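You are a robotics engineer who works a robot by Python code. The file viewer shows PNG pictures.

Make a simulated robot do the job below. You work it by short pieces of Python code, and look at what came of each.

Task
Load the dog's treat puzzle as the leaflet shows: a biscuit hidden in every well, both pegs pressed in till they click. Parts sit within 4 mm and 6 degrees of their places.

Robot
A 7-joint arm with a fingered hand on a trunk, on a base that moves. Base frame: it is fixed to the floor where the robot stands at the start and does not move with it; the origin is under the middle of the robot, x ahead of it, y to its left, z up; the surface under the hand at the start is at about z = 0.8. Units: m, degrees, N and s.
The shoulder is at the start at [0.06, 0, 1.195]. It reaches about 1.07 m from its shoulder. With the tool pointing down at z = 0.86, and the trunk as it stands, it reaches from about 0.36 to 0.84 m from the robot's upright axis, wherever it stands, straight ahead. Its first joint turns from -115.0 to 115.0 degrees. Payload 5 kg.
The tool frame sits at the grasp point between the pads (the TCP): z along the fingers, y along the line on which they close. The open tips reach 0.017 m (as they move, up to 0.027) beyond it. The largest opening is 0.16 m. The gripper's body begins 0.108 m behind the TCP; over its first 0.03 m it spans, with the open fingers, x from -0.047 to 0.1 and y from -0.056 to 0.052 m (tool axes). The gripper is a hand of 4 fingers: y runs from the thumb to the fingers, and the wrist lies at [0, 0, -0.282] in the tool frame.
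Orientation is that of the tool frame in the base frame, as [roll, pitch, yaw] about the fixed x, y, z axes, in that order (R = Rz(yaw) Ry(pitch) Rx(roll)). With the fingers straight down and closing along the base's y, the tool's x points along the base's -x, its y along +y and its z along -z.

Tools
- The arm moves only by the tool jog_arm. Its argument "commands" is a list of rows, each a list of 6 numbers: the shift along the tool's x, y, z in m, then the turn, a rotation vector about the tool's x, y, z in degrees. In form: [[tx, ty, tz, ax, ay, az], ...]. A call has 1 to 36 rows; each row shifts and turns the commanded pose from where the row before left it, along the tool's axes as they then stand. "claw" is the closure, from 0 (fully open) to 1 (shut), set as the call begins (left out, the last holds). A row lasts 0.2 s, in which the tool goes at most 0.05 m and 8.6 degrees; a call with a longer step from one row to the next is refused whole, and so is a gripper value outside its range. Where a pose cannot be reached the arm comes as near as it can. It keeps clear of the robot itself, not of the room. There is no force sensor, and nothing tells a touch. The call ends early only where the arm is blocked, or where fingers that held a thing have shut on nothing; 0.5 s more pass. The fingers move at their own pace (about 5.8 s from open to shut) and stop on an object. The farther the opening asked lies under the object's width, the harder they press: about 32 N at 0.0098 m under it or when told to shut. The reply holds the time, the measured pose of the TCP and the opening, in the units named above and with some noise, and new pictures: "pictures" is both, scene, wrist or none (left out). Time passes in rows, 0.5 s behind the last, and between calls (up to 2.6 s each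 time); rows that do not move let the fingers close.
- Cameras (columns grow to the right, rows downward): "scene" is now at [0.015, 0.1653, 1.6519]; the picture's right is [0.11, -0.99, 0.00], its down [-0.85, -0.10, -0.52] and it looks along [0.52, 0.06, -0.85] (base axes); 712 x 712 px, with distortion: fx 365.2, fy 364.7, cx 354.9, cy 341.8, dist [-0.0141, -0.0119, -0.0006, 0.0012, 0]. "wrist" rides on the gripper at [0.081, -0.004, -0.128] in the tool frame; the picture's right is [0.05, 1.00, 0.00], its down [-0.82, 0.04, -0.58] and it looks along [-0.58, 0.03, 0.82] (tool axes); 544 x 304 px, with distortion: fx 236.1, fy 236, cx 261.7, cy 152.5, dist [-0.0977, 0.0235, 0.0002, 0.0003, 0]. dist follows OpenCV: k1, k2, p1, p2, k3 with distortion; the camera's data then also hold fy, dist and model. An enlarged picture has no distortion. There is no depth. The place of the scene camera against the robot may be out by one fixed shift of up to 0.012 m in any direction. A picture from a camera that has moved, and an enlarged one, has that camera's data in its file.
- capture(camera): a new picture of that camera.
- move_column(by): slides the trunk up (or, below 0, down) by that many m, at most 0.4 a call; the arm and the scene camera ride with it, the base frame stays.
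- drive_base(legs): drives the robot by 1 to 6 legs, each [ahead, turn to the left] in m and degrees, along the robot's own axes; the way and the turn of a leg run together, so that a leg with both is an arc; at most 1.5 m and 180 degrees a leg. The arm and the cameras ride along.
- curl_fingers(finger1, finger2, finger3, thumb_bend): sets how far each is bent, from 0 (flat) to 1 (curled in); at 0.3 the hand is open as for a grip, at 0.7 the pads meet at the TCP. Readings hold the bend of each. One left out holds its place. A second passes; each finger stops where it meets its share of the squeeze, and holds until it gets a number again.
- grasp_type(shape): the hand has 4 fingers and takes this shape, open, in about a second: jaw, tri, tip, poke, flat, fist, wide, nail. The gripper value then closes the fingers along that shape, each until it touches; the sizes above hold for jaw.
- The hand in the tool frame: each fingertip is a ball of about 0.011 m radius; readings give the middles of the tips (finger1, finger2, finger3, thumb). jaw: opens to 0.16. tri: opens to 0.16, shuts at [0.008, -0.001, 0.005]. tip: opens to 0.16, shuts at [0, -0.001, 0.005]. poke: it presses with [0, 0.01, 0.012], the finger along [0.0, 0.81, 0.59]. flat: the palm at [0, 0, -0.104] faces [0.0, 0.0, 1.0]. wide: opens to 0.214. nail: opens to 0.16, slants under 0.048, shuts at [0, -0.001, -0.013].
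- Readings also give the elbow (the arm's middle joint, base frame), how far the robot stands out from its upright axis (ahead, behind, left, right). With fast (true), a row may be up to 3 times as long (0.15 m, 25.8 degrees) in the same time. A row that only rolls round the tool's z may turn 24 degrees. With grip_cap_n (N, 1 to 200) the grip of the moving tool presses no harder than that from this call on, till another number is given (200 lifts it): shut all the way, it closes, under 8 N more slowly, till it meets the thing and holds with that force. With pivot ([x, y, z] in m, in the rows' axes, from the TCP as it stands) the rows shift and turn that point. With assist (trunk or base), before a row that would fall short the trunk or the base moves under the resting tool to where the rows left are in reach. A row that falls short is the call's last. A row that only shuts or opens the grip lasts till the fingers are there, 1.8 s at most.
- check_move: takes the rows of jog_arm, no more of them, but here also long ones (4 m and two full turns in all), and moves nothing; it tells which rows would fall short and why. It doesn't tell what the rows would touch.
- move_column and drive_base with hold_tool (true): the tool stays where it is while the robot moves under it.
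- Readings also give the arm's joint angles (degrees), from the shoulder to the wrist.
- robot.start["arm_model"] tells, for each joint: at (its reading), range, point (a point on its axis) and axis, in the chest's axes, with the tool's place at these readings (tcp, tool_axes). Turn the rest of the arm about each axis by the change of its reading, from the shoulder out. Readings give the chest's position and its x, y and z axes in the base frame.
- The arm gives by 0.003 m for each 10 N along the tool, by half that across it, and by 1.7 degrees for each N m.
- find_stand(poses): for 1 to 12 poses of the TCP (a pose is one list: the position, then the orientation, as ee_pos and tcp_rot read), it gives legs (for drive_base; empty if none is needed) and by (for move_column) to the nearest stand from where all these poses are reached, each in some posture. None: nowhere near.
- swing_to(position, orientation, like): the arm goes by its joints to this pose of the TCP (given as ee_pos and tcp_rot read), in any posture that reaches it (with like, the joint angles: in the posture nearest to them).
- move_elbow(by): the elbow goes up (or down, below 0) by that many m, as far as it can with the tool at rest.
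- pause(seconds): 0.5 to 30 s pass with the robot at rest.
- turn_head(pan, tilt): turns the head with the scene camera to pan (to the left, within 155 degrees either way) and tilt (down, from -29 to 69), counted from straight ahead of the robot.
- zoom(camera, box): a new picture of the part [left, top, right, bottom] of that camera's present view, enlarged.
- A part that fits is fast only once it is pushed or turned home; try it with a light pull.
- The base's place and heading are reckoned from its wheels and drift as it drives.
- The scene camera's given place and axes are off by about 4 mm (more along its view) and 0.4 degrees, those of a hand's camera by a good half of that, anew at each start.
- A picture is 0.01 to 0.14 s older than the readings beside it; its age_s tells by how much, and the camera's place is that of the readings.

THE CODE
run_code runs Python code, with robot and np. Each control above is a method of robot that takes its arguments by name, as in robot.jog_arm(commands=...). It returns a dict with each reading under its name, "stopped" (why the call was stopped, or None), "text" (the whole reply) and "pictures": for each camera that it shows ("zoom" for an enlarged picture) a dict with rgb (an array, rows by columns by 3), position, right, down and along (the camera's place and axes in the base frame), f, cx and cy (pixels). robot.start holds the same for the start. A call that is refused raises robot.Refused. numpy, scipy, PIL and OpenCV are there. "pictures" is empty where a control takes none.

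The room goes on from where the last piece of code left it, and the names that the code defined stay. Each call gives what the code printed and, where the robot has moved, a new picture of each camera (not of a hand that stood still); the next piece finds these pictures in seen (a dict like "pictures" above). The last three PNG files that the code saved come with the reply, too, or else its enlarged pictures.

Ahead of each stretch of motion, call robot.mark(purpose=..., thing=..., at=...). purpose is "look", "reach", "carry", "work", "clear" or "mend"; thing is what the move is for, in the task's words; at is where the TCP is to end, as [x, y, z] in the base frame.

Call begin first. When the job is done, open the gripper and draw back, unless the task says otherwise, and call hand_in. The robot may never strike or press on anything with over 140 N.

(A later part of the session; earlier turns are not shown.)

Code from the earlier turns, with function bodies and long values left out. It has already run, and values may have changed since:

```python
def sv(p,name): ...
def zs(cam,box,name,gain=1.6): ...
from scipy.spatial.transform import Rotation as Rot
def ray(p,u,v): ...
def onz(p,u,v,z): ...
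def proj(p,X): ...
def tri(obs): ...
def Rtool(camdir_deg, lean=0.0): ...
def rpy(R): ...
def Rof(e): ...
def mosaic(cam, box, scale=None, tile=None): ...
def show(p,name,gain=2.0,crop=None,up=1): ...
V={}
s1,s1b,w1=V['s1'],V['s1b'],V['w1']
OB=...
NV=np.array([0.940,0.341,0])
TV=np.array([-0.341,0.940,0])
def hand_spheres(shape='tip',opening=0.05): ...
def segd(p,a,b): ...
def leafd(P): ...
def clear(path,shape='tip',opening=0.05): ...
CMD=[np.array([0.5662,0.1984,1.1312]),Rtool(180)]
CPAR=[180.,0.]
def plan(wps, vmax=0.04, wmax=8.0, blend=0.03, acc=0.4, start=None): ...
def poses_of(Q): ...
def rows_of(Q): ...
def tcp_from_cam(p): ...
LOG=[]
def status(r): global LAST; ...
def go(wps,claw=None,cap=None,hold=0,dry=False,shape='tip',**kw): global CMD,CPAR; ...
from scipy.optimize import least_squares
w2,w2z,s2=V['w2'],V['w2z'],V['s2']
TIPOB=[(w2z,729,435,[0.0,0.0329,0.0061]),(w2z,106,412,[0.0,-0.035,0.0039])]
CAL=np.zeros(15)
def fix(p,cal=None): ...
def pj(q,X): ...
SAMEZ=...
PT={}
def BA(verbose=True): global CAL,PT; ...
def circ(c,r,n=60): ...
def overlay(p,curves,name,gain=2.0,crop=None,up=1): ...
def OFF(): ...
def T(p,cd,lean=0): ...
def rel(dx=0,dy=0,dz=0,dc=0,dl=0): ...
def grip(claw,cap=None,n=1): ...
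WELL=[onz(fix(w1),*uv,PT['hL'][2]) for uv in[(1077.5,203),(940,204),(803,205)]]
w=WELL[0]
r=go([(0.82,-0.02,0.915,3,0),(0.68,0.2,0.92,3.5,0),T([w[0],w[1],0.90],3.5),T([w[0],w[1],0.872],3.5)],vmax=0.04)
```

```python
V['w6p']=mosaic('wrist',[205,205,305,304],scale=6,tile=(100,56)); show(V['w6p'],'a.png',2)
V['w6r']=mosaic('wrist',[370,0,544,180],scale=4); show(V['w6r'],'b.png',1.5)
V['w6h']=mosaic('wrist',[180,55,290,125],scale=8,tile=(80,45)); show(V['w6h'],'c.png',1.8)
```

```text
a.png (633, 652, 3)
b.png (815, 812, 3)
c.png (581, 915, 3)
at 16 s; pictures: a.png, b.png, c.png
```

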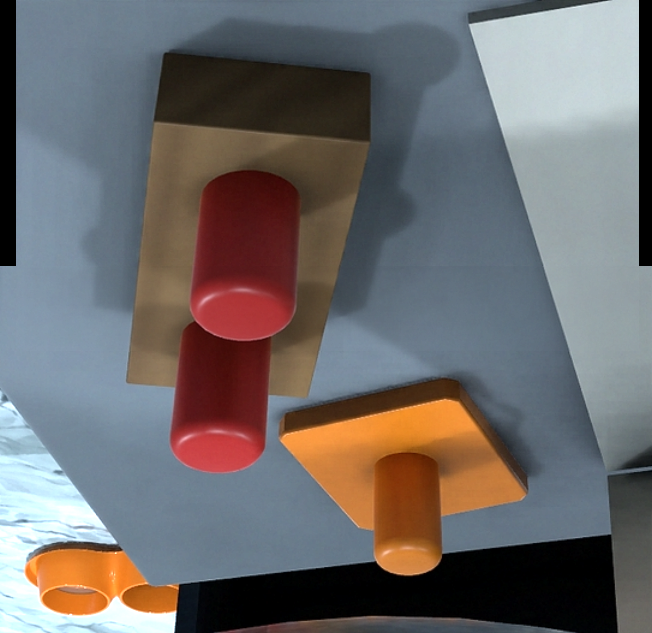

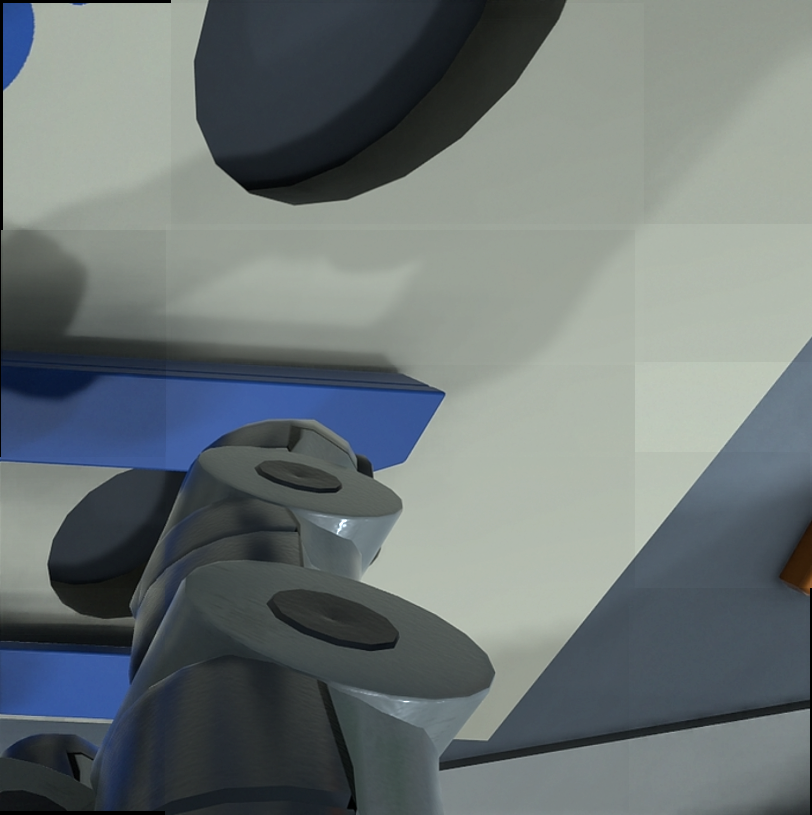

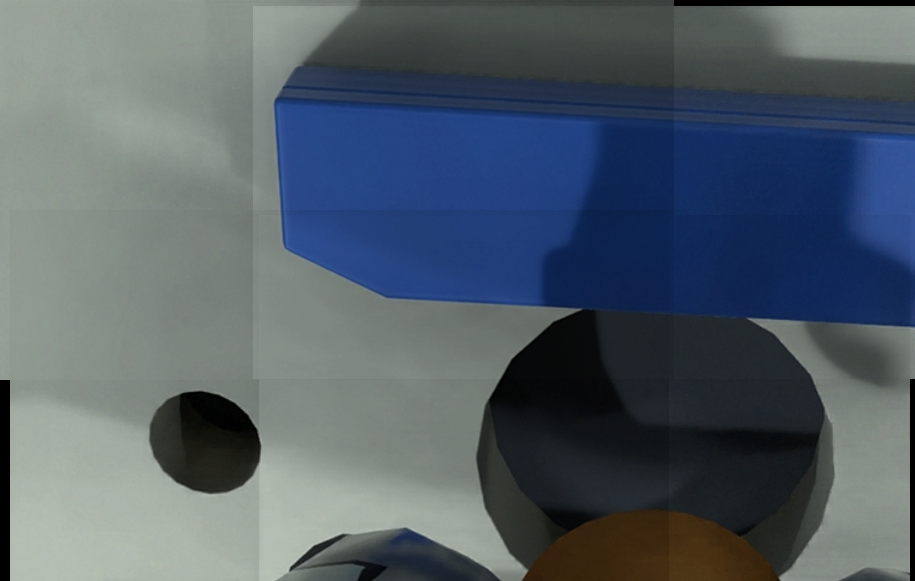

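```python
w3,w6,w6p,w6r,w6h=[V[k] for k in('w3','w6','w6p','w6r','w6h')]
OB['bis1']+=[(w3,457.5,250)];OB['bis2']+=[(w3,497,518.5)]
OB['hL']+=[(w6h,205,442)];OB['bNL']+=[(w6,277,659)];OB['bNR']+=[(w6r,489,740)]
OB['w2']=[(w1,940,204),(w6,1047,512)]
OB['rFL']=[(w6h,275,99),(w1,1144,293),(s1,238.5,415)]
OB['rFR']=[(w6r,445.5,393),(w1,728,295.5),(s1,666,436.5)]
OB['rFLc']=[(w6h,388,298),(w1,1131,255.5)]
OB['pegF']+=[(w6p,243,314)];OB['pegN']+=[(w6p,217,451)];OB['k0']+=[(w6p,408,561)]
OB['blk1']=[(w6p,154,123),(s1b,248,96)];OB['blk2']=[(w6p,370,141),(s1b,355,110)];OB['blk3']=[(w6p,127,383),(s1b,186,338)];OB['blk4']=[(w6p,308,397),(s1b,299,354)]
SAMEZ[0]+=['w2'];SAMEZ+=[['rFL','rFR','rFLc'],['blk1','blk2','blk3','blk4']]
TIPOB+=[(w3,675,258,[0,0.028,0.0061]),(w3,220,243,[0,-0.0304,0.0037])]
VD={}
def vkey(p): return tuple(np.round(p['position'],4))
_fix0=fix
def fix(p,cal=None,vd=None):
    q=_fix0(p,cal); d=(VD if vd is None else vd).get(vkey(p))
    if d is not None:
        Rd=Rot.from_rotvec(d[3:]).as_matrix(); q['position']=q['position']+d[:3]
        for k in('right','down','along'): q[k]=Rd@q[k]
    return q
def BA(verbose=True):
    global CAL,PT,VD
    ks=list(OB); X0=[PT.get(k, tri(OB[k])[0] if len(OB[k])>1 else onz(*OB[k][0],0.83)) for k in ks]
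    vs=sorted({vkey(o[0]) for k in ks for o in OB[k] if o[0]['cam']=='wrist'}); nv=6*len(vs)
    sg=np.r_[0.002,0.002,0.003,[np.radians(0.25)]*3,[0.008]*3,[np.radians(0.4)]*3,0.002,0.002,0.003,np.tile([0.0005]*3+[np.radians(0.06)]*3,len(vs))]
    def res(x):
        cal=x[:15]; vd=dict(zip(vs,x[15:15+nv].reshape(-1,6))); X=dict(zip(ks,x[15+nv:].reshape(-1,3))); out=[x[:15+nv]/sg]; cache={}
        for k in ks:
            for p,u,v in OB[k]:
                q=cache.get(id(p)) or cache.setdefault(id(p),fix(p,cal,vd))
                s=p['f']*(0.0009 if p['cam']=='wrist' else 0.0004)*(2.5 if k[:3] in('cup','peg','BR') or k[0]=='k' else 1)
                out.append((pj(q,X[k])-[u,v])/s)
        for p,u,v,t in TIPOB:
            pp,R=tcp_from_cam(p); out.append((pj(_fix0(p,cal),pp+R@np.array(t))-[u,v])/(p['f']*0.003))
        for g in SAMEZ:
            z=np.array([X[k][2] for k in g if k in X]); out.append((z-z.mean())/0.0002)
        return np.concatenate(out)
    s=least_squares(res,np.r_[CAL,np.ravel([VD.get(v,np.zeros(6)) for v in vs]),np.ravel(X0)],loss='soft_l1',x_scale=0.001,max_nfev=15)
    CAL=s.x[:15]; VD=dict(zip(vs,s.x[15:15+nv].reshape(-1,6))); PT=dict(zip(ks,s.x[15+nv:].reshape(-1,3)))
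    sd=np.sqrt(np.diag(np.linalg.pinv(s.jac.T@s.jac)))
    print('rms',np.sqrt(np.mean(s.fun**2)),'max',np.abs(s.fun).max(),'wrist mm',CAL[:3]*1e3,'deg',np.degrees(CAL[3:6]),'sd',sd[:3]*1e3,np.degrees(sd[3:6]),'scene',CAL[6:9]*1e3,np.degrees(CAL[9:12]),'pre',CAL[12:])
    if verbose:
        for i,k in enumerate(ks): print(k,PT[k],np.round(sd[15+nv+3*i:18+nv+3*i]*1e3,1))
        for v in vs: print(v,np.round(VD[v][:3]*1e3,1),np.round(np.degrees(VD[v][3:]),2))
BA()
zb=PT['hL'][2]; zr=PT['rFL'][2]
print('hole dia',np.linalg.norm(onz(fix(w6h),150,440,zb)-onz(fix(w6h),260.5,444,zb)),'well dia',np.linalg.norm(onz(fix(w6h),477,457,zb)-onz(fix(w6h),833,470,zb)))
print('near rail inner top',onz(fix(w6),1200,633,zr),'outer top',onz(fix(w6),1200,698,zr),'far inner',onz(fix(w6),1200,443,zr))
print('bowl',onz(fix(w6p),100,570,0.03))
# held biscuit in the tool frame
def intool(p,u,v,zt):
    q=_fix0(p); o,d=ray(q,u,v); pp,R=tcp_from_cam(p); o=R.T@(o-pp); d=R.T@d; return o+d*(zt-o[2])/d[2]
for zt in(0.006,0.008,0.01): print(intool(V['w5'],302,202,zt), np.linalg.norm(intool(V['w5'],302,131,zt)-intool(V['w5'],302,272,zt)))
print('top dia',np.linalg.norm(onz(fix(w2z),346,179,PT['bis1'][2])-onz(fix(w2z),500,179,PT['bis1'][2])),np.linalg.norm(onz(fix(w2z),423,105.5,PT['bis1'][2])-onz(fix(w2z),423,252,PT['bis1'][2])))
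```

```text
rms 0.49265205232778847 max 2.251267549714711 wrist mm [ 1.1903 -1.7156  0.4853] deg [-0.1379  0.063  -0.0037] sd [0.4391 0.4414 0.9692] [0.1141 0.0846 0.116 ] scene [-1.0647 -1.8548  1.2378] [-0.2757 -0.0746 -0.126 ] pre [ 0.0006 -0.      0.0014]
bFL [0.7168 0.4507 0.8266] [1.  0.9 1.1]
bNL [0.5413 0.4398 0.8266] [0.8 0.9 1.1]
bFR [0.7361 0.1218 0.8265] [0.8 0.5 1.1]
bNR [0.5611 0.1111 0.8266] [0.6 0.6 1.1]
hL [0.5906 0.3841 0.8265] [0.7 0.8 1.1]
hR [0.6034 0.1727 0.8266] [0.6 0.5 1.1]
paw [0.679  0.2834 0.8265] [0.7 0.6 1.1]
bis1 [ 0.8326 -0.0359  0.8179] [0.6 0.5 1.1]
bis2 [ 0.7842 -0.047   0.8179] [0.7 0.5 1. ]
bis3 [ 0.7247 -0.0413  0.8179] [0.6 0.5 1. ]
cup1 [0.7115 0.04   0.8563] [0.9 0.6 1. ]
cup2 [0.8672 0.1076 0.8563] [0.7 0.7 1. ]
k2 [0.7824 0.069  0.8311] [0.8 0.6 1.2]
k1 [0.6342 0.0295 0.8311] [1.  1.  1.2]
bis4 [ 0.7552 -0.0933  0.8179] [0.7 0.6 1. ]
bis5 [ 0.7111 -0.0922  0.8178] [0.8 0.6 1.1]
BR [0.6908 0.2229 0.8265] [1.  0.7 1.1]
pegF [0.4127 0.3404 0.8463] [1.  1.  1.3]
pegN [0.3591 0.3424 0.8464] [1.1 1.1 1.3]
k0 [0.2803 0.29   0.8312] [1.2 1.2 1.2]
w2 [0.5968 0.2784 0.8265] [0.6 0.6 1.1]
rFL [0.628  0.3751 0.8373] [0.7 0.7 1.1]
rFR [0.6392 0.1861 0.8372] [0.6 0.5 1.1]
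rFLc [0.6117 0.3651 0.8372] [0.7 0.7 1.1]
blk1 [0.4362 0.3617 0.8208] [0.8 0.9 1.2]
blk2 [0.4354 0.318  0.8207] [0.8 0.9 1.2]
blk3 [0.3369 0.3651 0.8208] [1.  1.1 1.3]
blk4 [0.3356 0.3212 0.8208] [0.9 1.  1.3]
(np.float64(0.3843), np.float64(0.1933), np.float64(1.2587)) [ 0.2  0.  -0.1] [ 0.01 -0.02  0.  ]
(np.float64(0.4854), np.float64(0.1943), np.float64(1.2593)) [ 0.1 -0.  -0.1] [-0.    0.   -0.03]
(np.float64(0.6734), np.float64(0.3485), np.float64(1.0015)) [ 0.6 -1.   0.4] [-0.02 -0.01  0.03]
(np.float64(0.9106), np.float64(-0.0296), np.float64(1.0114)) [ 0.2  0.3 -0. ] [0.01 0.   0.  ]
(np.float64(0.9144), np.float64(-0.0272), np.float64(0.9508)) [-0.5 -0.2  0.3] [-0.    0.01  0.  ]
hole dia 0.010940158201674113 well dia 0.03569998772521172
near rail inner top [0.5785 0.2431 0.8373] outer top [0.5622 0.2366 0.8373] far inner [0.6183 0.2591 0.8373]
bowl [-1.6958  0.478   0.03  ]
[-0.0016 -0.0011  0.006 ] 0.02212577125089797
[-0.0029 -0.001   0.008 ] 0.02245945926527451
[-0.0042 -0.001   0.01  ] 0.022793147279651073
top dia 0.022027350289344785 0.02212295865939463
at 16 s; pictures: none, as the robot has not moved
```

```python
BC=PT['w2'].copy(); BU=PT['hL']-PT['hR']; BU[2]=0; BU/=np.linalg.norm(BU); BV=np.array([BU[1],-BU[0],0]); BYAW=np.degrees(np.arctan2(BV[1],BV[0])); ZB=BC[2]
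def B(u,v=0,z=0): return BC+u*BU+v*BV+[0,0,z]
def OFF(n=3): return np.mean([(l[4]+l[2])/2-l[0] for l in LOG[-n:]],0)
print(BYAW,OFF())
tgt=B(0.061)-Rtool(3.5)@np.array([-0.0016,-0.001,0])
r=go([T(tgt+[0,0,0.029],3.3)],vmax=0.015)
r=robot.curl_fingers(finger1=0,finger3=0); status(r); print(r['bend'])
z=mosaic('wrist',[170,70,350,190],scale=4); overlay(z,[circ(B(0.061),0.018),circ(PT['hL'],0.0055)],'a.png')
```

```text
3.458143722498883 [-0.0009  0.0003 -0.0011]
3 rows; clear {'leaf': 0.071, 'wall': 0.141, 'cup1': 0.152, 'cup2': 0.218}
t 16.7 stop None cmd [0.5957 0.3381 0.8567] [3.3, 0.0] | ee-cmd mm [-2.3  0.7 -0.7] cam-cmd [-2.6  0.5 -1.4] rot [0.07 0.05 0.32]
   open 0.0198 tips [[0.0294, 0.1031, 0.0018], [0.0003, 0.0169, 0.0063], [-0.0302, 0.095, 0.0048], [0.0001, -0.0218, 0.0035]] q [-71.0, 54.8, -44.0, 102.1, 38.3, 53.5, 72.0] elbow [0.2942, 0.3054, 1.3946] chest z 1.1947
t 17.6 stop None cmd [0.5957 0.3381 0.8567] [3.3, 0.0] | ee-cmd mm [-2.2  1.  -1. ] cam-cmd [-2.6  0.7 -1.7] rot [0.06 0.04 0.31]
   open 0.1172 tips [[0.0299, 0.1074, -0.0016], [0.0003, 0.0169, 0.0063], [-0.0296, 0.1087, -0.0016], [0.0001, -0.0218, 0.0035]] q [-71.0, 54.9, -44.0, 102.1, 38.3, 53.5, 72.1] elbow [0.2942, 0.3054, 1.3946] chest z 1.1947
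[0.16, 0.66, 0.15, 0.65]
at 18 s; pictures: scene, wrist, a.png
```

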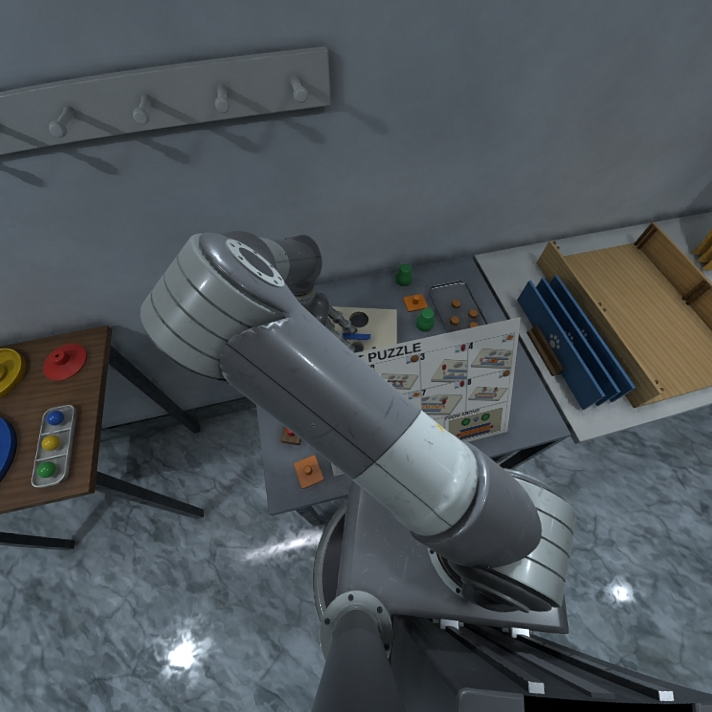

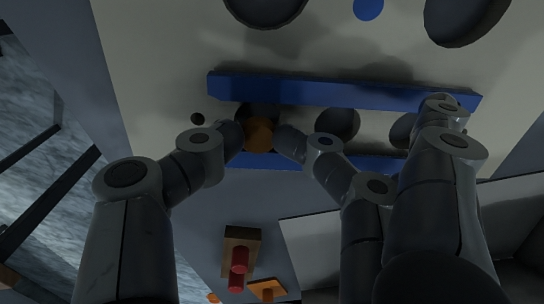

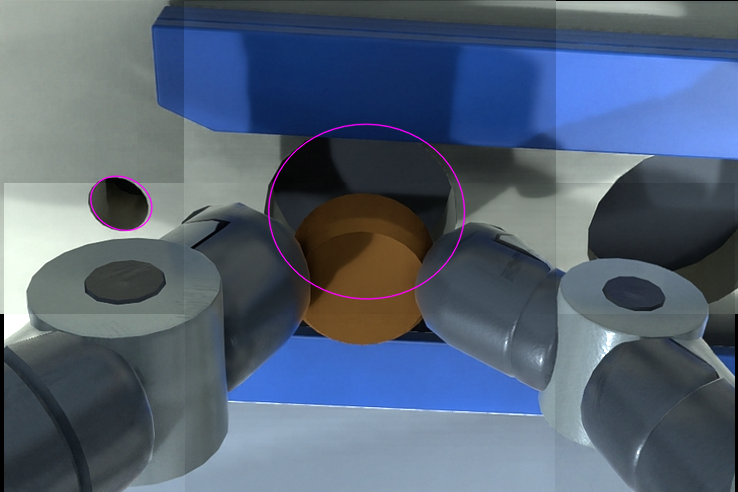

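```python
print(r['text'])
r=go([rel(dx=0.001,dy=0.0003,dz=-0.008)],vmax=0.008)
robot.mark(purpose='clear',thing='biscuit',at=[float(v) for v in CMD[0]])
r=grip(0.78,cap=200)
print(r['bend'],r['shape'])
z=mosaic('wrist',[170,70,350,190],scale=4); overlay(z,[circ(B(0.061),0.018),circ(PT['hL'],0.0055)],'a.png')
```

```text
t: 17.6
ee_pos: [0.5935, 0.3391, 0.8557]
tcp_rot: [-179.9, 0.0, 3.6]
opening: 0.1172
shape: fingers
bend: [0.16, 0.66, 0.15, 0.65]
fingertips: [[0.0299, 0.1074, -0.0016], [0.0003, 0.0169, 0.0063], [-0.0296, 0.1087, -0.0016], [0.0001, -0.0218, 0.0035]]
joint angles: [-71.0, 54.9, -44.0, 102.1, 38.3, 53.5, 72.1]
elbow: [0.2942, 0.3054, 1.3946]
trunk travel left (down, up): [-0.804, 0.186]
robot x, y, heading: [0.1042, -0.0004, 0.2]
stands out: [0.6, 0.302, 0.416, 0.345]
chest position: [0.1011, 0.0006, 1.1947]
chest axes: [[1.0, 0.0006, -0.0001], [-0.0006, 1.0, -0.0002], [0.0001, 0.0002, 1.0]]
head pan, tilt: [6.5, 58.3]
3 rows; clear {'leaf': 0.071, 'wall': 0.14, 'cup1': 0.151, 'cup2': 0.217}
t 18.7 stop None cmd [0.5967 0.3384 0.8487] [3.3, 0.0] | ee-cmd mm [-2.3  1.  -0.2] cam-cmd [-2.  -0.2 -0.6] rot [0.03 0.09 0.45]
   open 0.1175 tips [[0.0299, 0.1074, -0.0016], [0.0003, 0.0169, 0.0063], [-0.0297, 0.1095, -0.0026], [0.0001, -0.0218, 0.0035]] q [-70.5, 55.7, -43.4, 101.8, 39.1, 52.9, 71.9] elbow [0.3015, 0.3097, 1.3889] chest z 1.1947
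t 20.2 stop None cmd [0.5967 0.3384 0.8487] [3.3, 0.0] | ee-cmd mm [-2.2  0.9  0. ] cam-cmd [-1.8 -0.3 -0.5] rot [0.04 0.08 0.44]
   open 0.0355 tips [[0.0299, 0.1207, -0.0121], [0.0005, 0.0283, 0.0061], [-0.0299, 0.1225, -0.0119], [-0.0004, -0.0302, 0.0041]] q [-70.5, 55.7, -43.4, 101.8, 39.1, 52.9, 71.9] elbow [0.3015, 0.3097, 1.3889] chest z 1.1947
[0.04, 0.61, 0.03, 0.61] tip
at 20 s; pictures: scene, wrist, a.png
```

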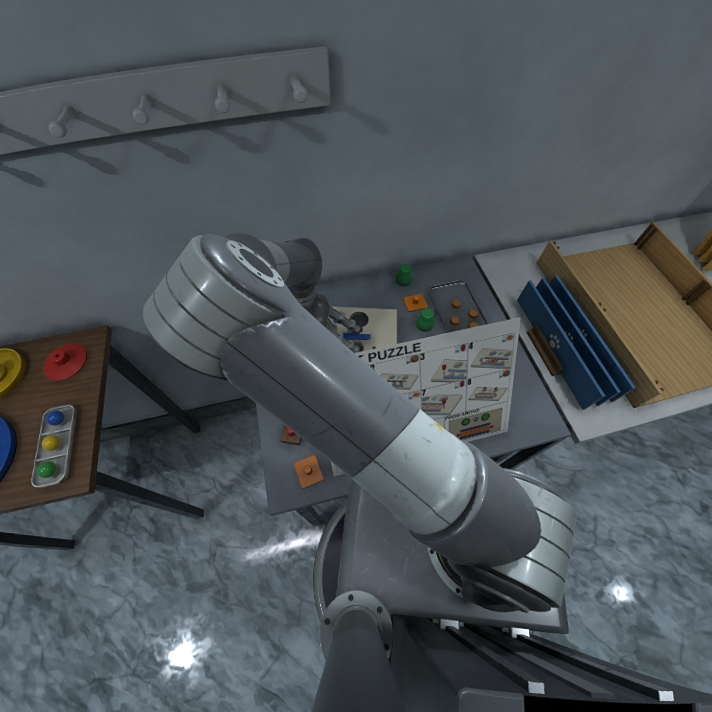

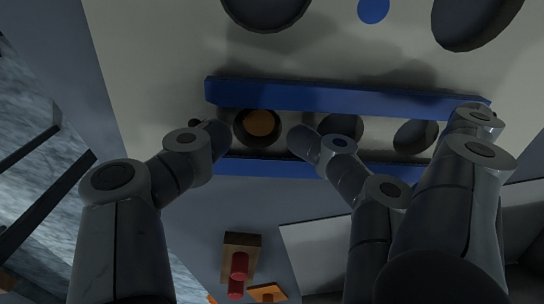

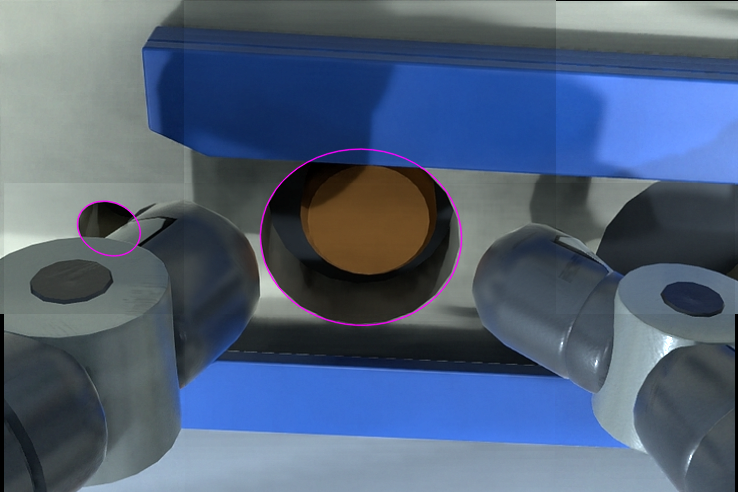

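```python
def inB(X): d=np.asarray(X)-BC; return np.round(np.array([d@BU,d@BV,d[2]])*1e3,1)
for zz in(0.821,0.823,0.825): print(inB(onz(fix(z),368,219,zz)),np.linalg.norm(onz(fix(z),307,219,zz)-onz(fix(z),429.5,219,zz)))
b=PT['bis2']; o=np.array([-0.0007,0.0003,-0.0013]); g=np.array([b[0]-0.0005,b[1],0.8222])-o
robot.mark(purpose='reach',thing='biscuit',at=[float(v) for v in g])
r=go([rel(dz=0.065),(0.68,0.17,0.92,3,0),(g[0],g[1],0.905,3,0),(g[0],g[1],0.85,3,0),(*g,3,0)],vmax=0.04,acc=0.3)
z=mosaic('wrist',[170,90,350,215],scale=4); overlay(z,[circ(PT['bis%d'%i],0.011) for i in range(2,6)],'a.png')
```

```text
[59.8  1.8 -5.5] 0.02243029755512058
[59.8  2.9 -3.5] 0.022138447761368453
[59.9  3.9 -1.5] 0.02184659796761627
17 rows; clear {'leaf': 0.073, 'wall': 0.095, 'cup1': 0.036, 'cup2': 0.092}
t 24.1 stop None cmd [ 0.7844 -0.0473  0.8235] [3.0, 0.0] | ee-cmd mm [-0.7  1.2 -1.4] cam-cmd [ 0.3  0.  -1.6] rot [ 0.08 -0.05  0.18]
   open 0.036 tips [[0.0296, 0.1236, -0.0147], [0.0005, 0.0283, 0.0061], [-0.0298, 0.1226, -0.0133], [-0.0004, -0.0302, 0.0041]] q [-21.9, 64.4, -40.6, 84.3, 34.1, 58.8, 35.6] elbow [0.5072, 0.1118, 1.3363] chest z 1.1958
at 24 s; pictures: scene, wrist, a.png
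```

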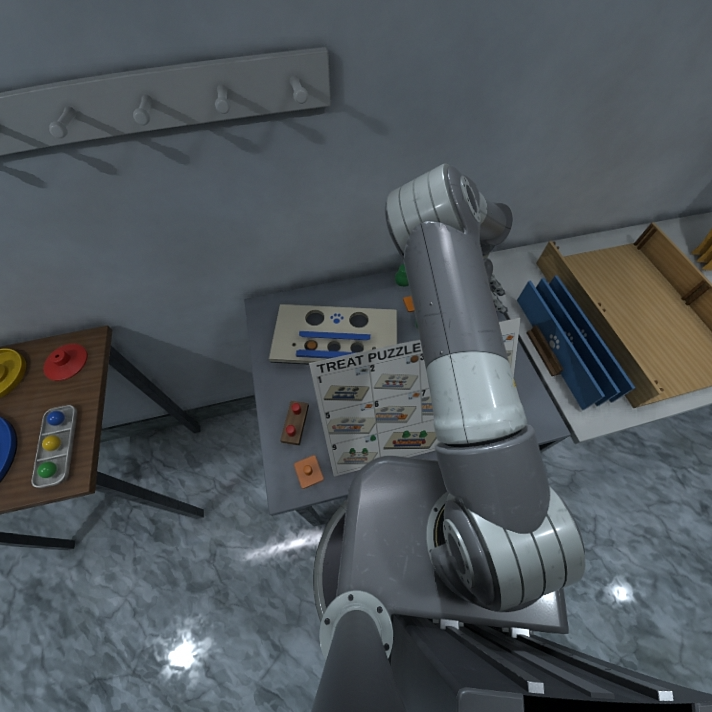

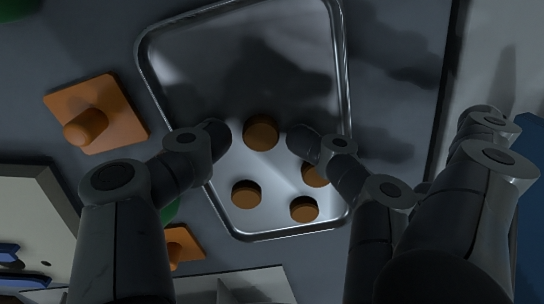

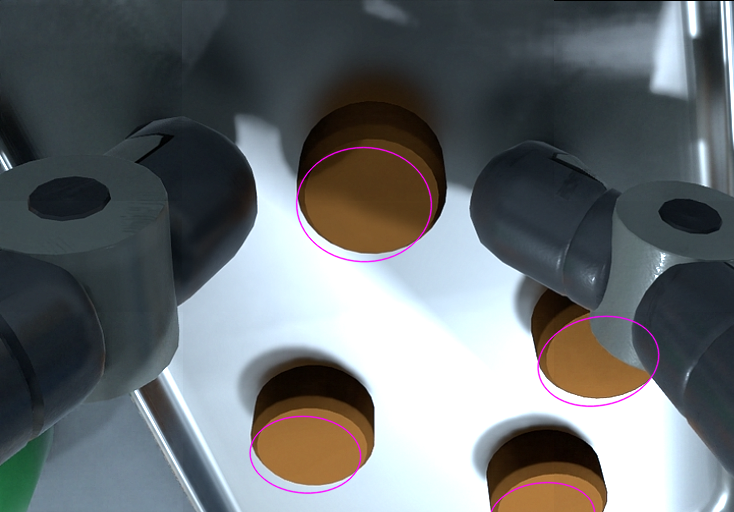

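```python
V['w7s']=mosaic('wrist',[30,60,166,170],scale=4); show(V['w7s'],'b.png')
r=go([rel(dx=0.0003,dy=-0.0008,dz=-0.0005)],claw=0.878,hold=3)
z=mosaic('wrist',[200,100,320,170],scale=5,tile=(120,70)); show(z,'a.png')
```

```text
b.png (499, 628, 3)
1 rows; clear {'leaf': 0.15, 'wall': 0.095, 'cup1': 0.04, 'cup2': 0.092}
t 26.0 stop None cmd [ 0.7847 -0.0481  0.823 ] [3.0, 0.0] | ee-cmd mm [-0.8  1.6 -1.3] cam-cmd [ 0.2  0.4 -1.6] rot [ 0.14 -0.1   0.18]
   open 0.021 tips [[0.0298, 0.0993, 0.0022], [-0.0002, 0.018, 0.0048], [-0.0301, 0.1015, 0.0023], [0.0004, -0.0226, 0.0029]] q [-21.8, 64.4, -40.6, 84.3, 34.2, 58.8, 35.5] elbow [0.5072, 0.1118, 1.3363] chest z 1.1958
a.png (352, 625, 3)
at 26 s; pictures: scene, wrist, b.png, a.png
```

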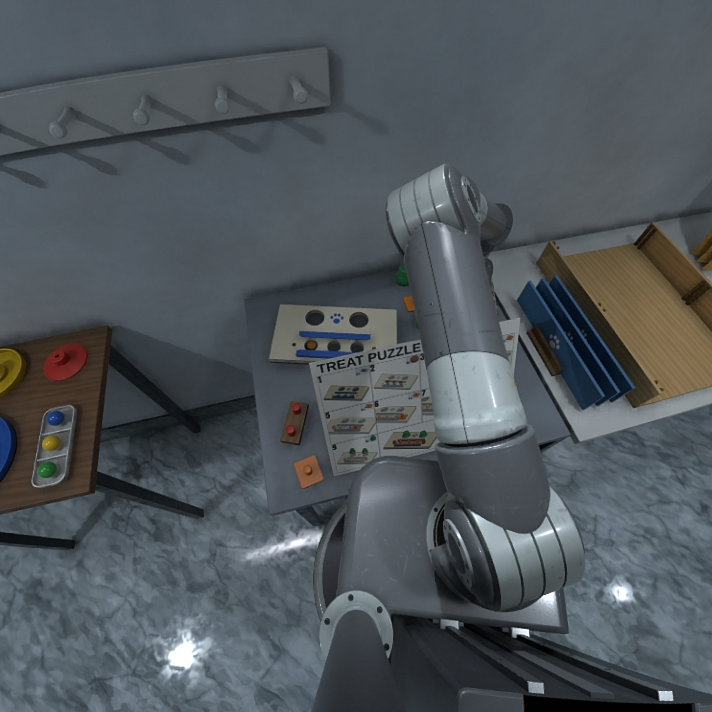

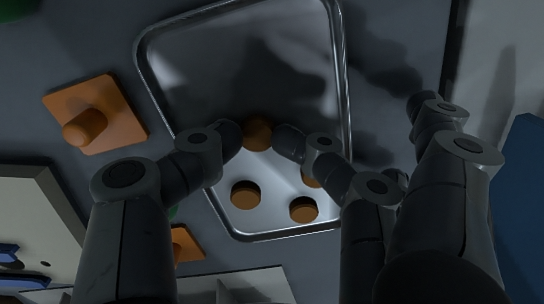

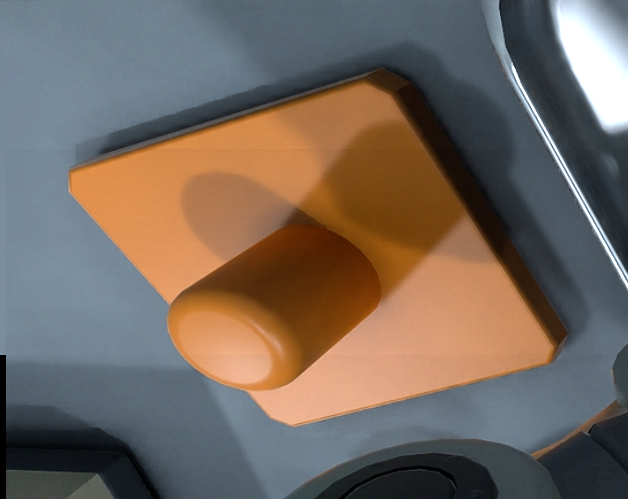

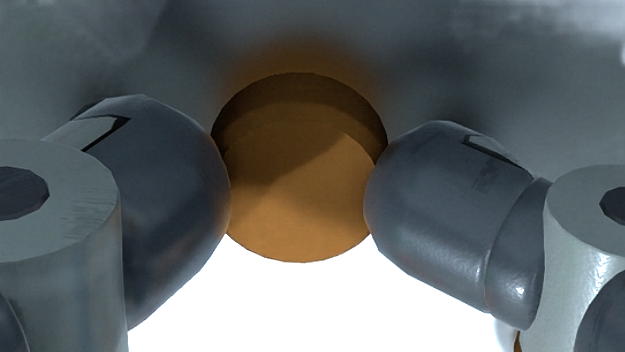

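```python
h=intool(z,299,192.5,0.006); print(h)
o=np.array([-0.0015,0.0004,-0.0006])
g=B(0,0,0.0235)-Rtool(3.5)@np.array([h[0],h[1],0])-o
robot.mark(purpose='carry',thing='biscuit',at=[float(v) for v in g])
r=go([rel(dz=0.085),(0.69,0.14,0.92,3.3,0),(g[0],g[1],0.90,3.3,0),(*g,3.3,0)],vmax=0.04,acc=0.25)
z=mosaic('wrist',[110,70,350,190],scale=4); overlay(z,[circ(B(0.061),0.018),circ(B(0),0.018),circ(PT['hL'],0.0055)],'a.png')
```

```text
[-0.0002 -0.0015  0.006 ]
17 rows; clear {'leaf': 0.052, 'wall': 0.095, 'cup1': 0.038, 'cup2': 0.094}
t 29.7 stop None cmd [0.5986 0.2765 0.8506] [3.3, 0.0] | ee-cmd mm [-1.2  0.4 -1.8] cam-cmd [-2.5  1.2 -1.4] rot [0.01 0.21 0.29]
   open 0.0177 tips [[0.0305, 0.1213, -0.0119], [-0.0007, 0.0188, 0.007], [-0.03, 0.1192, -0.01], [-0.0007, -0.0233, 0.0038]] q [-66.2, 52.4, -42.8, 108.4, 40.7, 49.0, 65.1] elbow [0.3137, 0.2884, 1.4085] chest z 1.1943
at 30 s; pictures: scene, wrist, a.png
```

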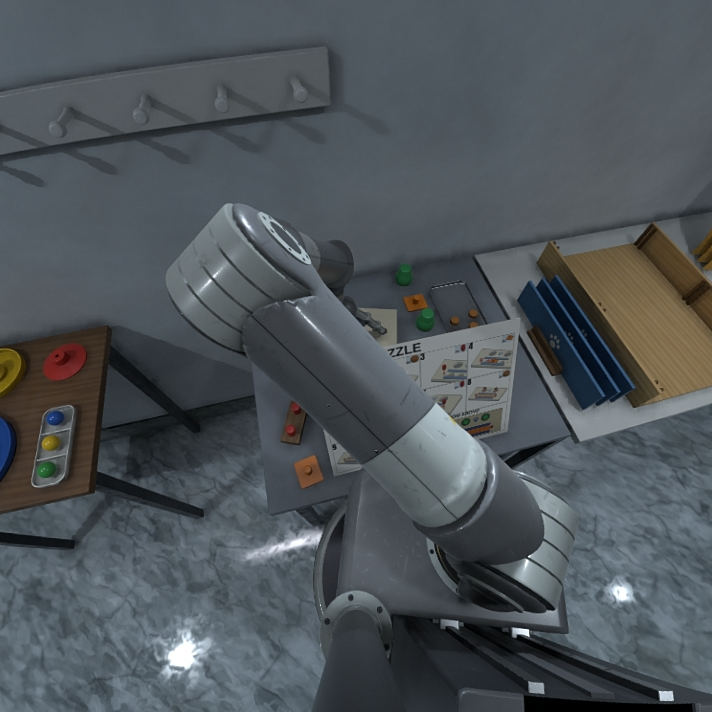

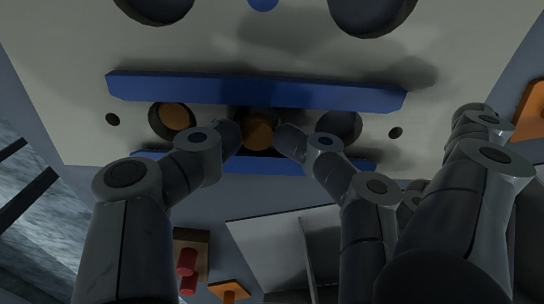

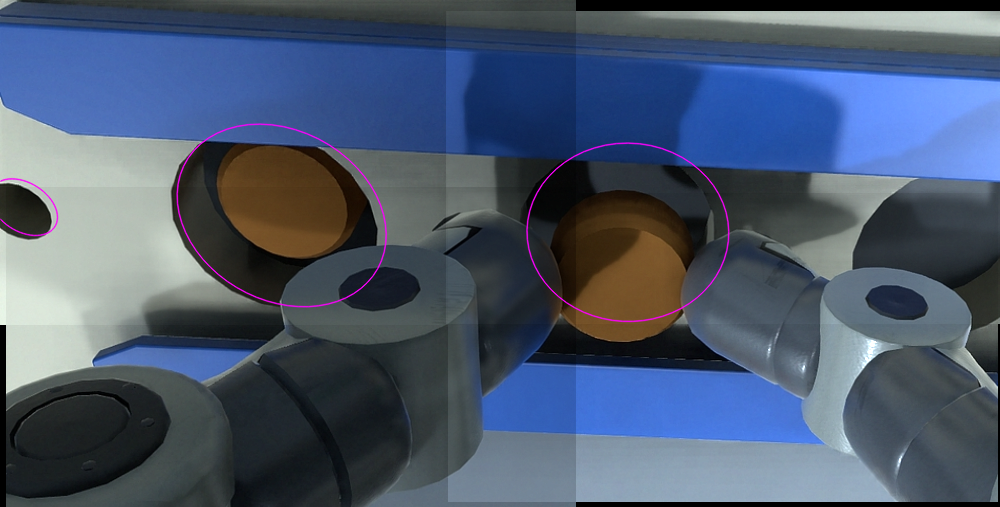

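```python
V['w8']=w8=mosaic('wrist',[50,0,440,185],scale=4); show(w8,'a.png',1.8)
V['w8s']=mosaic('wrist',[440,40,544,180],scale=4,tile=(104,58)); show(V['w8s'],'b.png',1.8)
```

```text
a.png (820, 1729, 3)
b.png (640, 502, 3)
at 30 s; pictures: a.png, b.png
```

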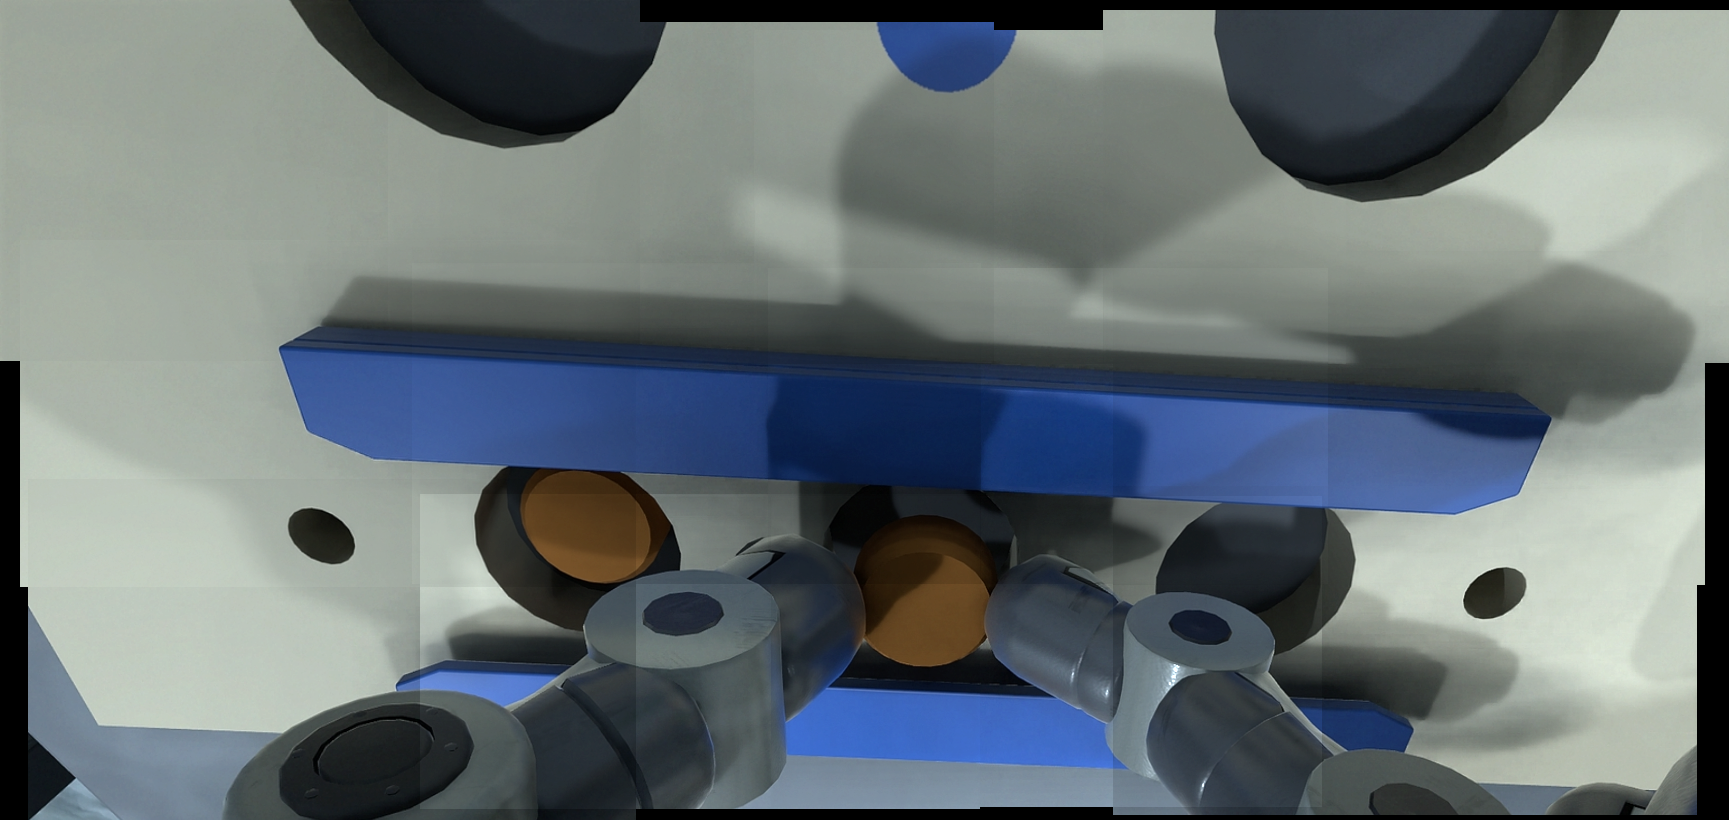

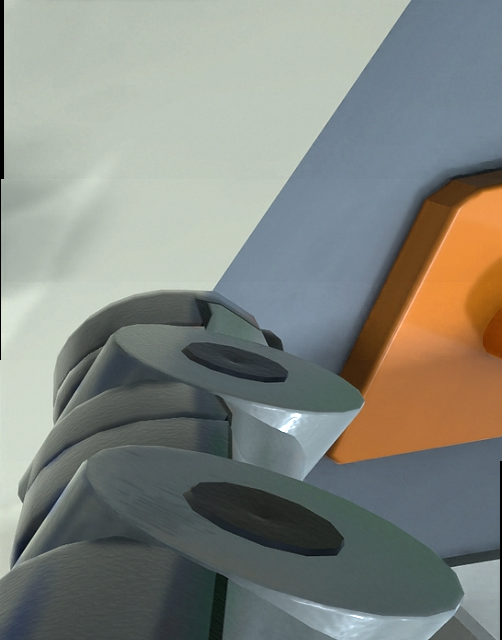

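```python
OB['hL']+=[(w8,321.5,536)];OB['hR']+=[(w8,1495,593.5)];OB['bNL']+=[(w8,98,724.5)]
OB['rFL']+=[(w8,279,348)];OB['rFR']+=[(w8,1551.5,417.5)];OB['rFLc']+=[(w8,375,459.5)]
OB['rFRc']=[(w8,1455,514),(w1,746,257.5)];OB['rNLc']=[(w8,436,670),(w1,1152,161)];OB['rNRc']=[(w8,1376,711),(w1,745,164)]
SAMEZ[5]+=['rFRc','rNLc','rNRc']
BA(False)
def setB():
    global BC,BU,BV,BYAW,ZB
    BC=(PT['hL']+PT['hR'])/2; BU=PT['hL']-PT['hR']; BU[2]=0; BU/=np.linalg.norm(BU); BV=np.array([BU[1],-BU[0],0]); BYAW=np.degrees(np.arctan2(BV[1],BV[0])); ZB=BC[2]; print('BC',BC,BYAW)
setB()
for k in SAMEZ[0]+SAMEZ[5]: print(k,inB(PT[k]))
print(VD[vkey(w8)]*1e3)
q=fix(w8)
for zz in(0.840,0.842,0.844): print(inB(onz(q,925,610,zz)),np.linalg.norm(onz(q,925,553,zz)-onz(q,925,666.5,zz)))
for zz in(0.820,0.822,0.824): print('b1',inB(onz(q,588,527,zz)),np.linalg.norm(onz(q,526,515,zz)-onz(q,651,537,zz)))
print('rail side lines',[inB(onz(q,*uv,zz)) for uv,zz in[((320,326),ZB),((294,340),ZB+0.007)]])
```

```text
rms 0.4584829602502018 max 2.2360107932479454 wrist mm [ 1.2528 -1.417   0.0574] deg [-0.017   0.1024 -0.0427] sd [0.4339 0.4196 0.8616] [0.1039 0.0818 0.0906] scene [-0.3233 -2.017  -1.8856] [-0.3355 -0.1469 -0.1715] pre [0.0001 0.0002 0.0008]
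BC [0.5963 0.279  0.8255] 3.4853880964035637
bFL [165.4 130.2   0.1]
bNL [165.2 -45.9   0.1]
bFR [-165.2  129.8    0. ]
bNR [-165.4  -46.     0. ]
hL [106.3   0.   -0. ]
hR [-106.3    0.     0. ]
paw [ 0.1 82.3  0. ]
BR [-61.   90.4   0. ]
w2 [ 0.  -0.2  0. ]
rFL [95.  36.8 10.7]
rFR [-95.1  36.8  10.7]
rFLc [86.  20.  10.7]
rFRc [-86.4  20.1  10.6]
rNLc [ 86.6 -20.3  10.7]
rNRc [-86.4 -20.2  10.8]
[ 0.8504 -0.9526  0.1579 -0.5632 -0.4253  0.452 ]
[-1.1 -0.5 14.5] 0.022466503069716738
[-1.1  0.8 16.5] 0.0221365704365641
[-1.1  2.  18.5] 0.021806637803411466
b1 [60.9  1.6 -5.5] 0.02229382999488323
b1 [60.1  2.6 -3.5] 0.022008356474169998
b1 [59.3  3.7 -1.5] 0.021722882953456722
rail side lines [array([94.7, 37. ,  0. ]), array([94.8, 36.8,  7. ])]
at 30 s; pictures: none, as the robot has not moved
```

```python
d=0.001*BU-0.0013*BV
r=go([rel(d[0],d[1],-0.0045)],vmax=0.008)
robot.mark(purpose='clear',thing='biscuit',at=[float(v) for v in CMD[0]])
r=grip(0.78)
z=mosaic('wrist',[170,70,350,190],scale=4); overlay(z,[circ(B(0),0.018),circ(B(0,0,-0.004),0.011)],'a.png')
sc=r['pictures']['scene'] if r['pictures'] else robot.capture(camera='scene')['pictures']['scene']
for uv in[(518,299),(528,281),(527,333),(555,375),(582,409)]: print(uv,onz(sc,*uv,0.8),onz(sc,*uv,0.87),onz(sc,*uv,0.8)@TV,onz(sc,*uv,0.87)@TV)
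print(tri([(sc,528,281),(w2,1680,615)]),tri([(sc,543,279),(w2,1665,450)]),tri([(sc,557,276),(w2,1740,378)]))
V['s3']=mosaic('scene',[425,265,585,385]); show(V['s3'],'b.png')
```

```text
2 rows; clear {'leaf': 0.051, 'wall': 0.16, 'cup1': 0.097, 'cup2': 0.196}
t 30.4 stop None cmd [0.5972 0.2774 0.8461] [3.3, 0.0] | ee-cmd mm [-0.9 -0.2 -1.3] cam-cmd [-0.4  0.3 -1.4] rot [-0.08  0.08  0.39]
   open 0.0177 tips [[0.0305, 0.1213, -0.0119], [-0.0007, 0.0188, 0.007], [-0.0303, 0.1213, -0.0125], [-0.0007, -0.0233, 0.0038]] q [-66.1, 52.8, -42.3, 108.4, 41.3, 48.4, 65.0] elbow [0.3152, 0.2865, 1.4055] chest z 1.1943
t 31.6 stop None cmd [0.5972 0.2774 0.8461] [3.3, 0.0] | ee-cmd mm [-0.9 -0.2 -1.2] cam-cmd [-0.3  0.3 -1.2] rot [-0.07  0.08  0.35]
   open 0.0339 tips [[0.031, 0.1248, -0.0153], [0.0008, 0.0293, 0.0072], [-0.0301, 0.1239, -0.014], [-0.0002, -0.031, 0.0052]] q [-66.1, 52.7, -42.3, 108.4, 41.3, 48.4, 65.0] elbow [0.3162, 0.2865, 1.406] chest z 1.1943
(518, 299) [ 0.8397 -0.2369  0.8   ] [ 0.7801 -0.2038  0.87  ] -0.5090561840945005 -0.4575897356075773
(528, 281) [ 0.9146 -0.2761  0.8   ] [ 0.8489 -0.2397  0.87  ] -0.5713668944702159 -0.5147780153006152
(527, 333) [ 0.7199 -0.2475  0.8   ] [ 0.6702 -0.2135  0.87  ] -0.47817998172501897 -0.4292518000212594
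(555, 375) [ 0.5948 -0.3033  0.8   ] [ 0.5554 -0.2647  0.87  ] -0.48792864695619753 -0.43819904826338046
(582, 409) [ 0.5061 -0.3545  0.8   ] [ 0.474  -0.3117  0.87  ] -0.5058106369726071 -0.45461099799658544
(array([ 0.8205, -0.2228,  0.897 ]), [0.0029181918207005757, 0.002918191820700504]) (array([ 0.8452, -0.2638,  0.8632]), [0.022593506365361532, 0.022593506365361702]) (array([ 0.8631, -0.3027,  0.8494]), [0.03326239816634859, 0.03326239816634866])
b.png (727, 967, 3)
at 32 s; pictures: scene, wrist, a.png, b.png
```

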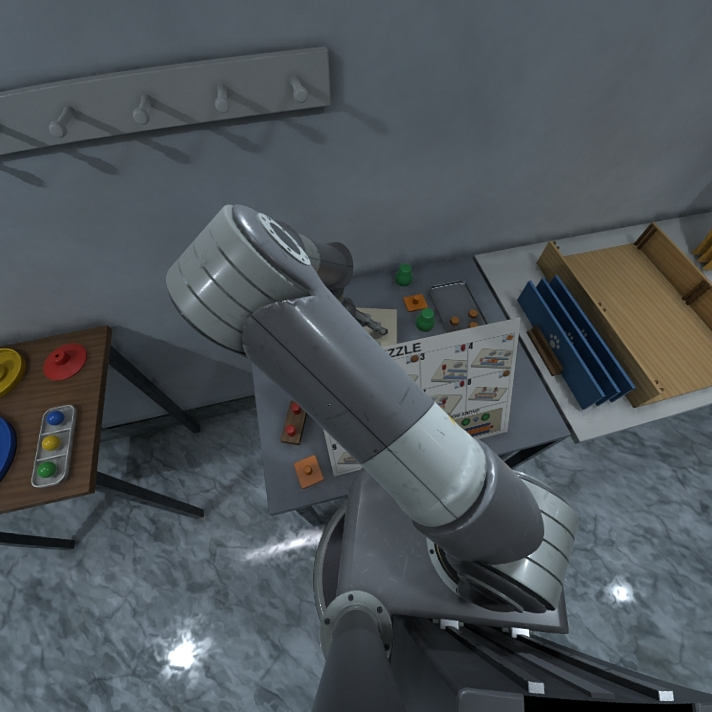

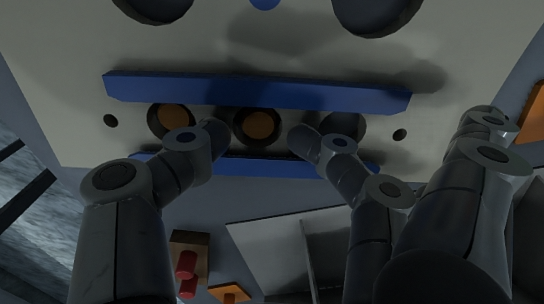

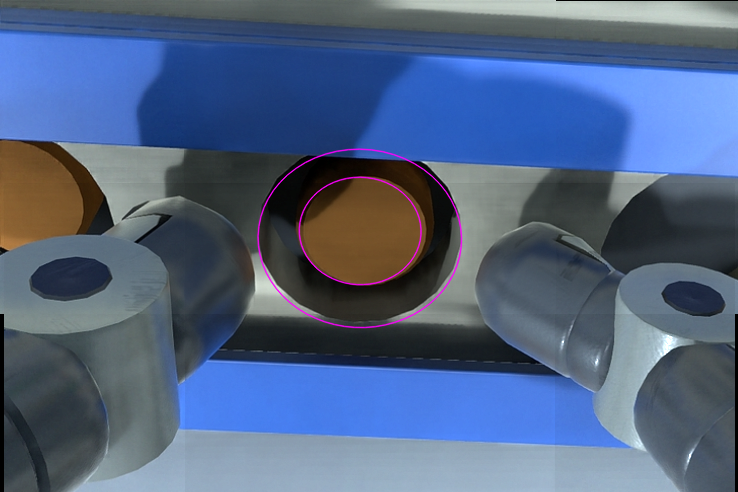

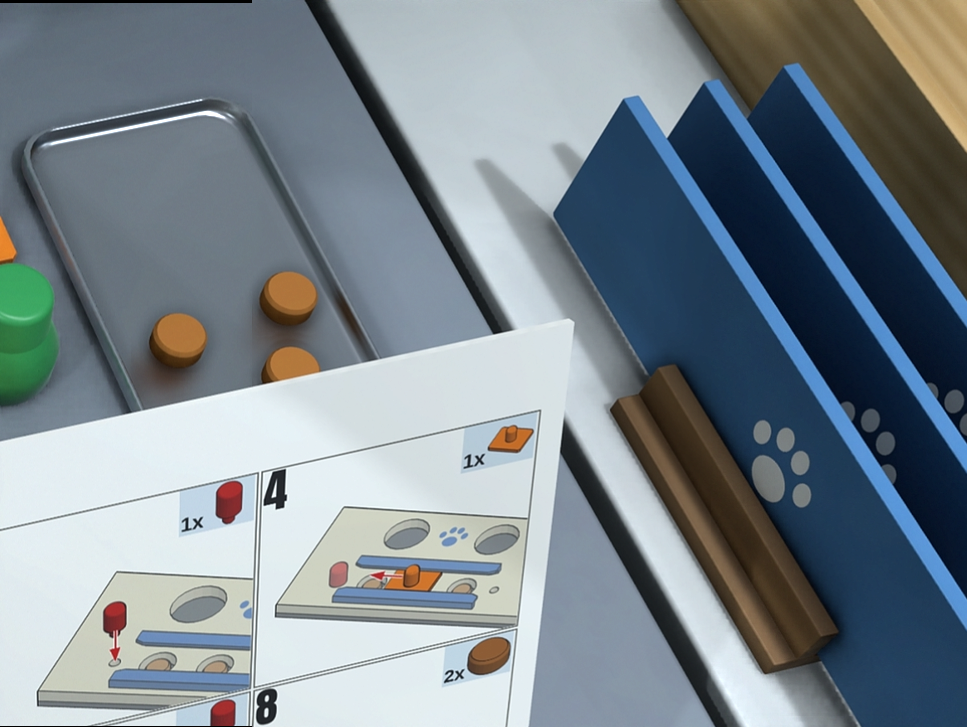

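```python
q=fix(w2)
for nm,uv in dict(left=(655,380),left2=(775,640),far=(820,240),right=(1048,380),right2=(1083,620),near=(960,702)).items():
    X=onz(q,*uv,0.811); print(nm,round(X@NV,4),round(X@TV,4))
for i in(3,4,5): print(i,PT['bis%d'%i],PT['bis%d'%i]@NV,PT['bis%d'%i]@TV)
b=PT['bis3']; o=np.array([-0.0007,0.0005,-0.0013]); g=np.array([b[0],b[1],0.8217])-o
robot.mark(purpose='reach',thing='biscuit',at=[float(v) for v in g])
r=go([rel(dz=0.068),(0.67,0.14,0.92,45,0),(g[0],g[1],0.91,88,0),(g[0],g[1],0.845,90,0)],vmax=0.04,acc=0.3)
V['w9']=z=mosaic('wrist',[150,60,380,250],scale=4); overlay(z,[circ(PT['bis%d'%i],0.011) for i in range(3,6)],'a.png')
```

```text
left 0.7733 -0.2525
left2 0.6585 -0.2525
far 0.8008 -0.3129
right 0.7447 -0.3688
right2 0.6404 -0.3717
near 0.6043 -0.3172
3 [ 0.7243 -0.0415  0.8172] 0.6666981581375946 -0.2859914439148852
4 [ 0.7549 -0.0936  0.8172] 0.6776801406021024 -0.3454446906516974
5 [ 0.7108 -0.0925  0.8171] 0.6366070154510381 -0.32932333938033154
17 rows; clear {'leaf': 0.052, 'wall': 0.111, 'cup1': 0.038, 'cup2': 0.074}
t 35.4 stop None cmd [ 0.725 -0.042  0.845] [90.0, 0.0] | ee-cmd mm [-1.3 -0.2 -1.7] cam-cmd [-1.3  0.3 -1.6] rot [0.04 0.16 0.17]
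   open 0.0336 tips [[0.031, 0.1248, -0.0153], [0.0008, 0.0293, 0.0072], [-0.0301, 0.1239, -0.014], [-0.0002, -0.031, 0.0052]] q [-12.2, 49.8, -21.7, 98.3, 16.4, 43.6, -36.4] elbow [0.473, 0.0539, 1.4154] chest z 1.1943
at 35 s; pictures: scene, wrist, a.png
```

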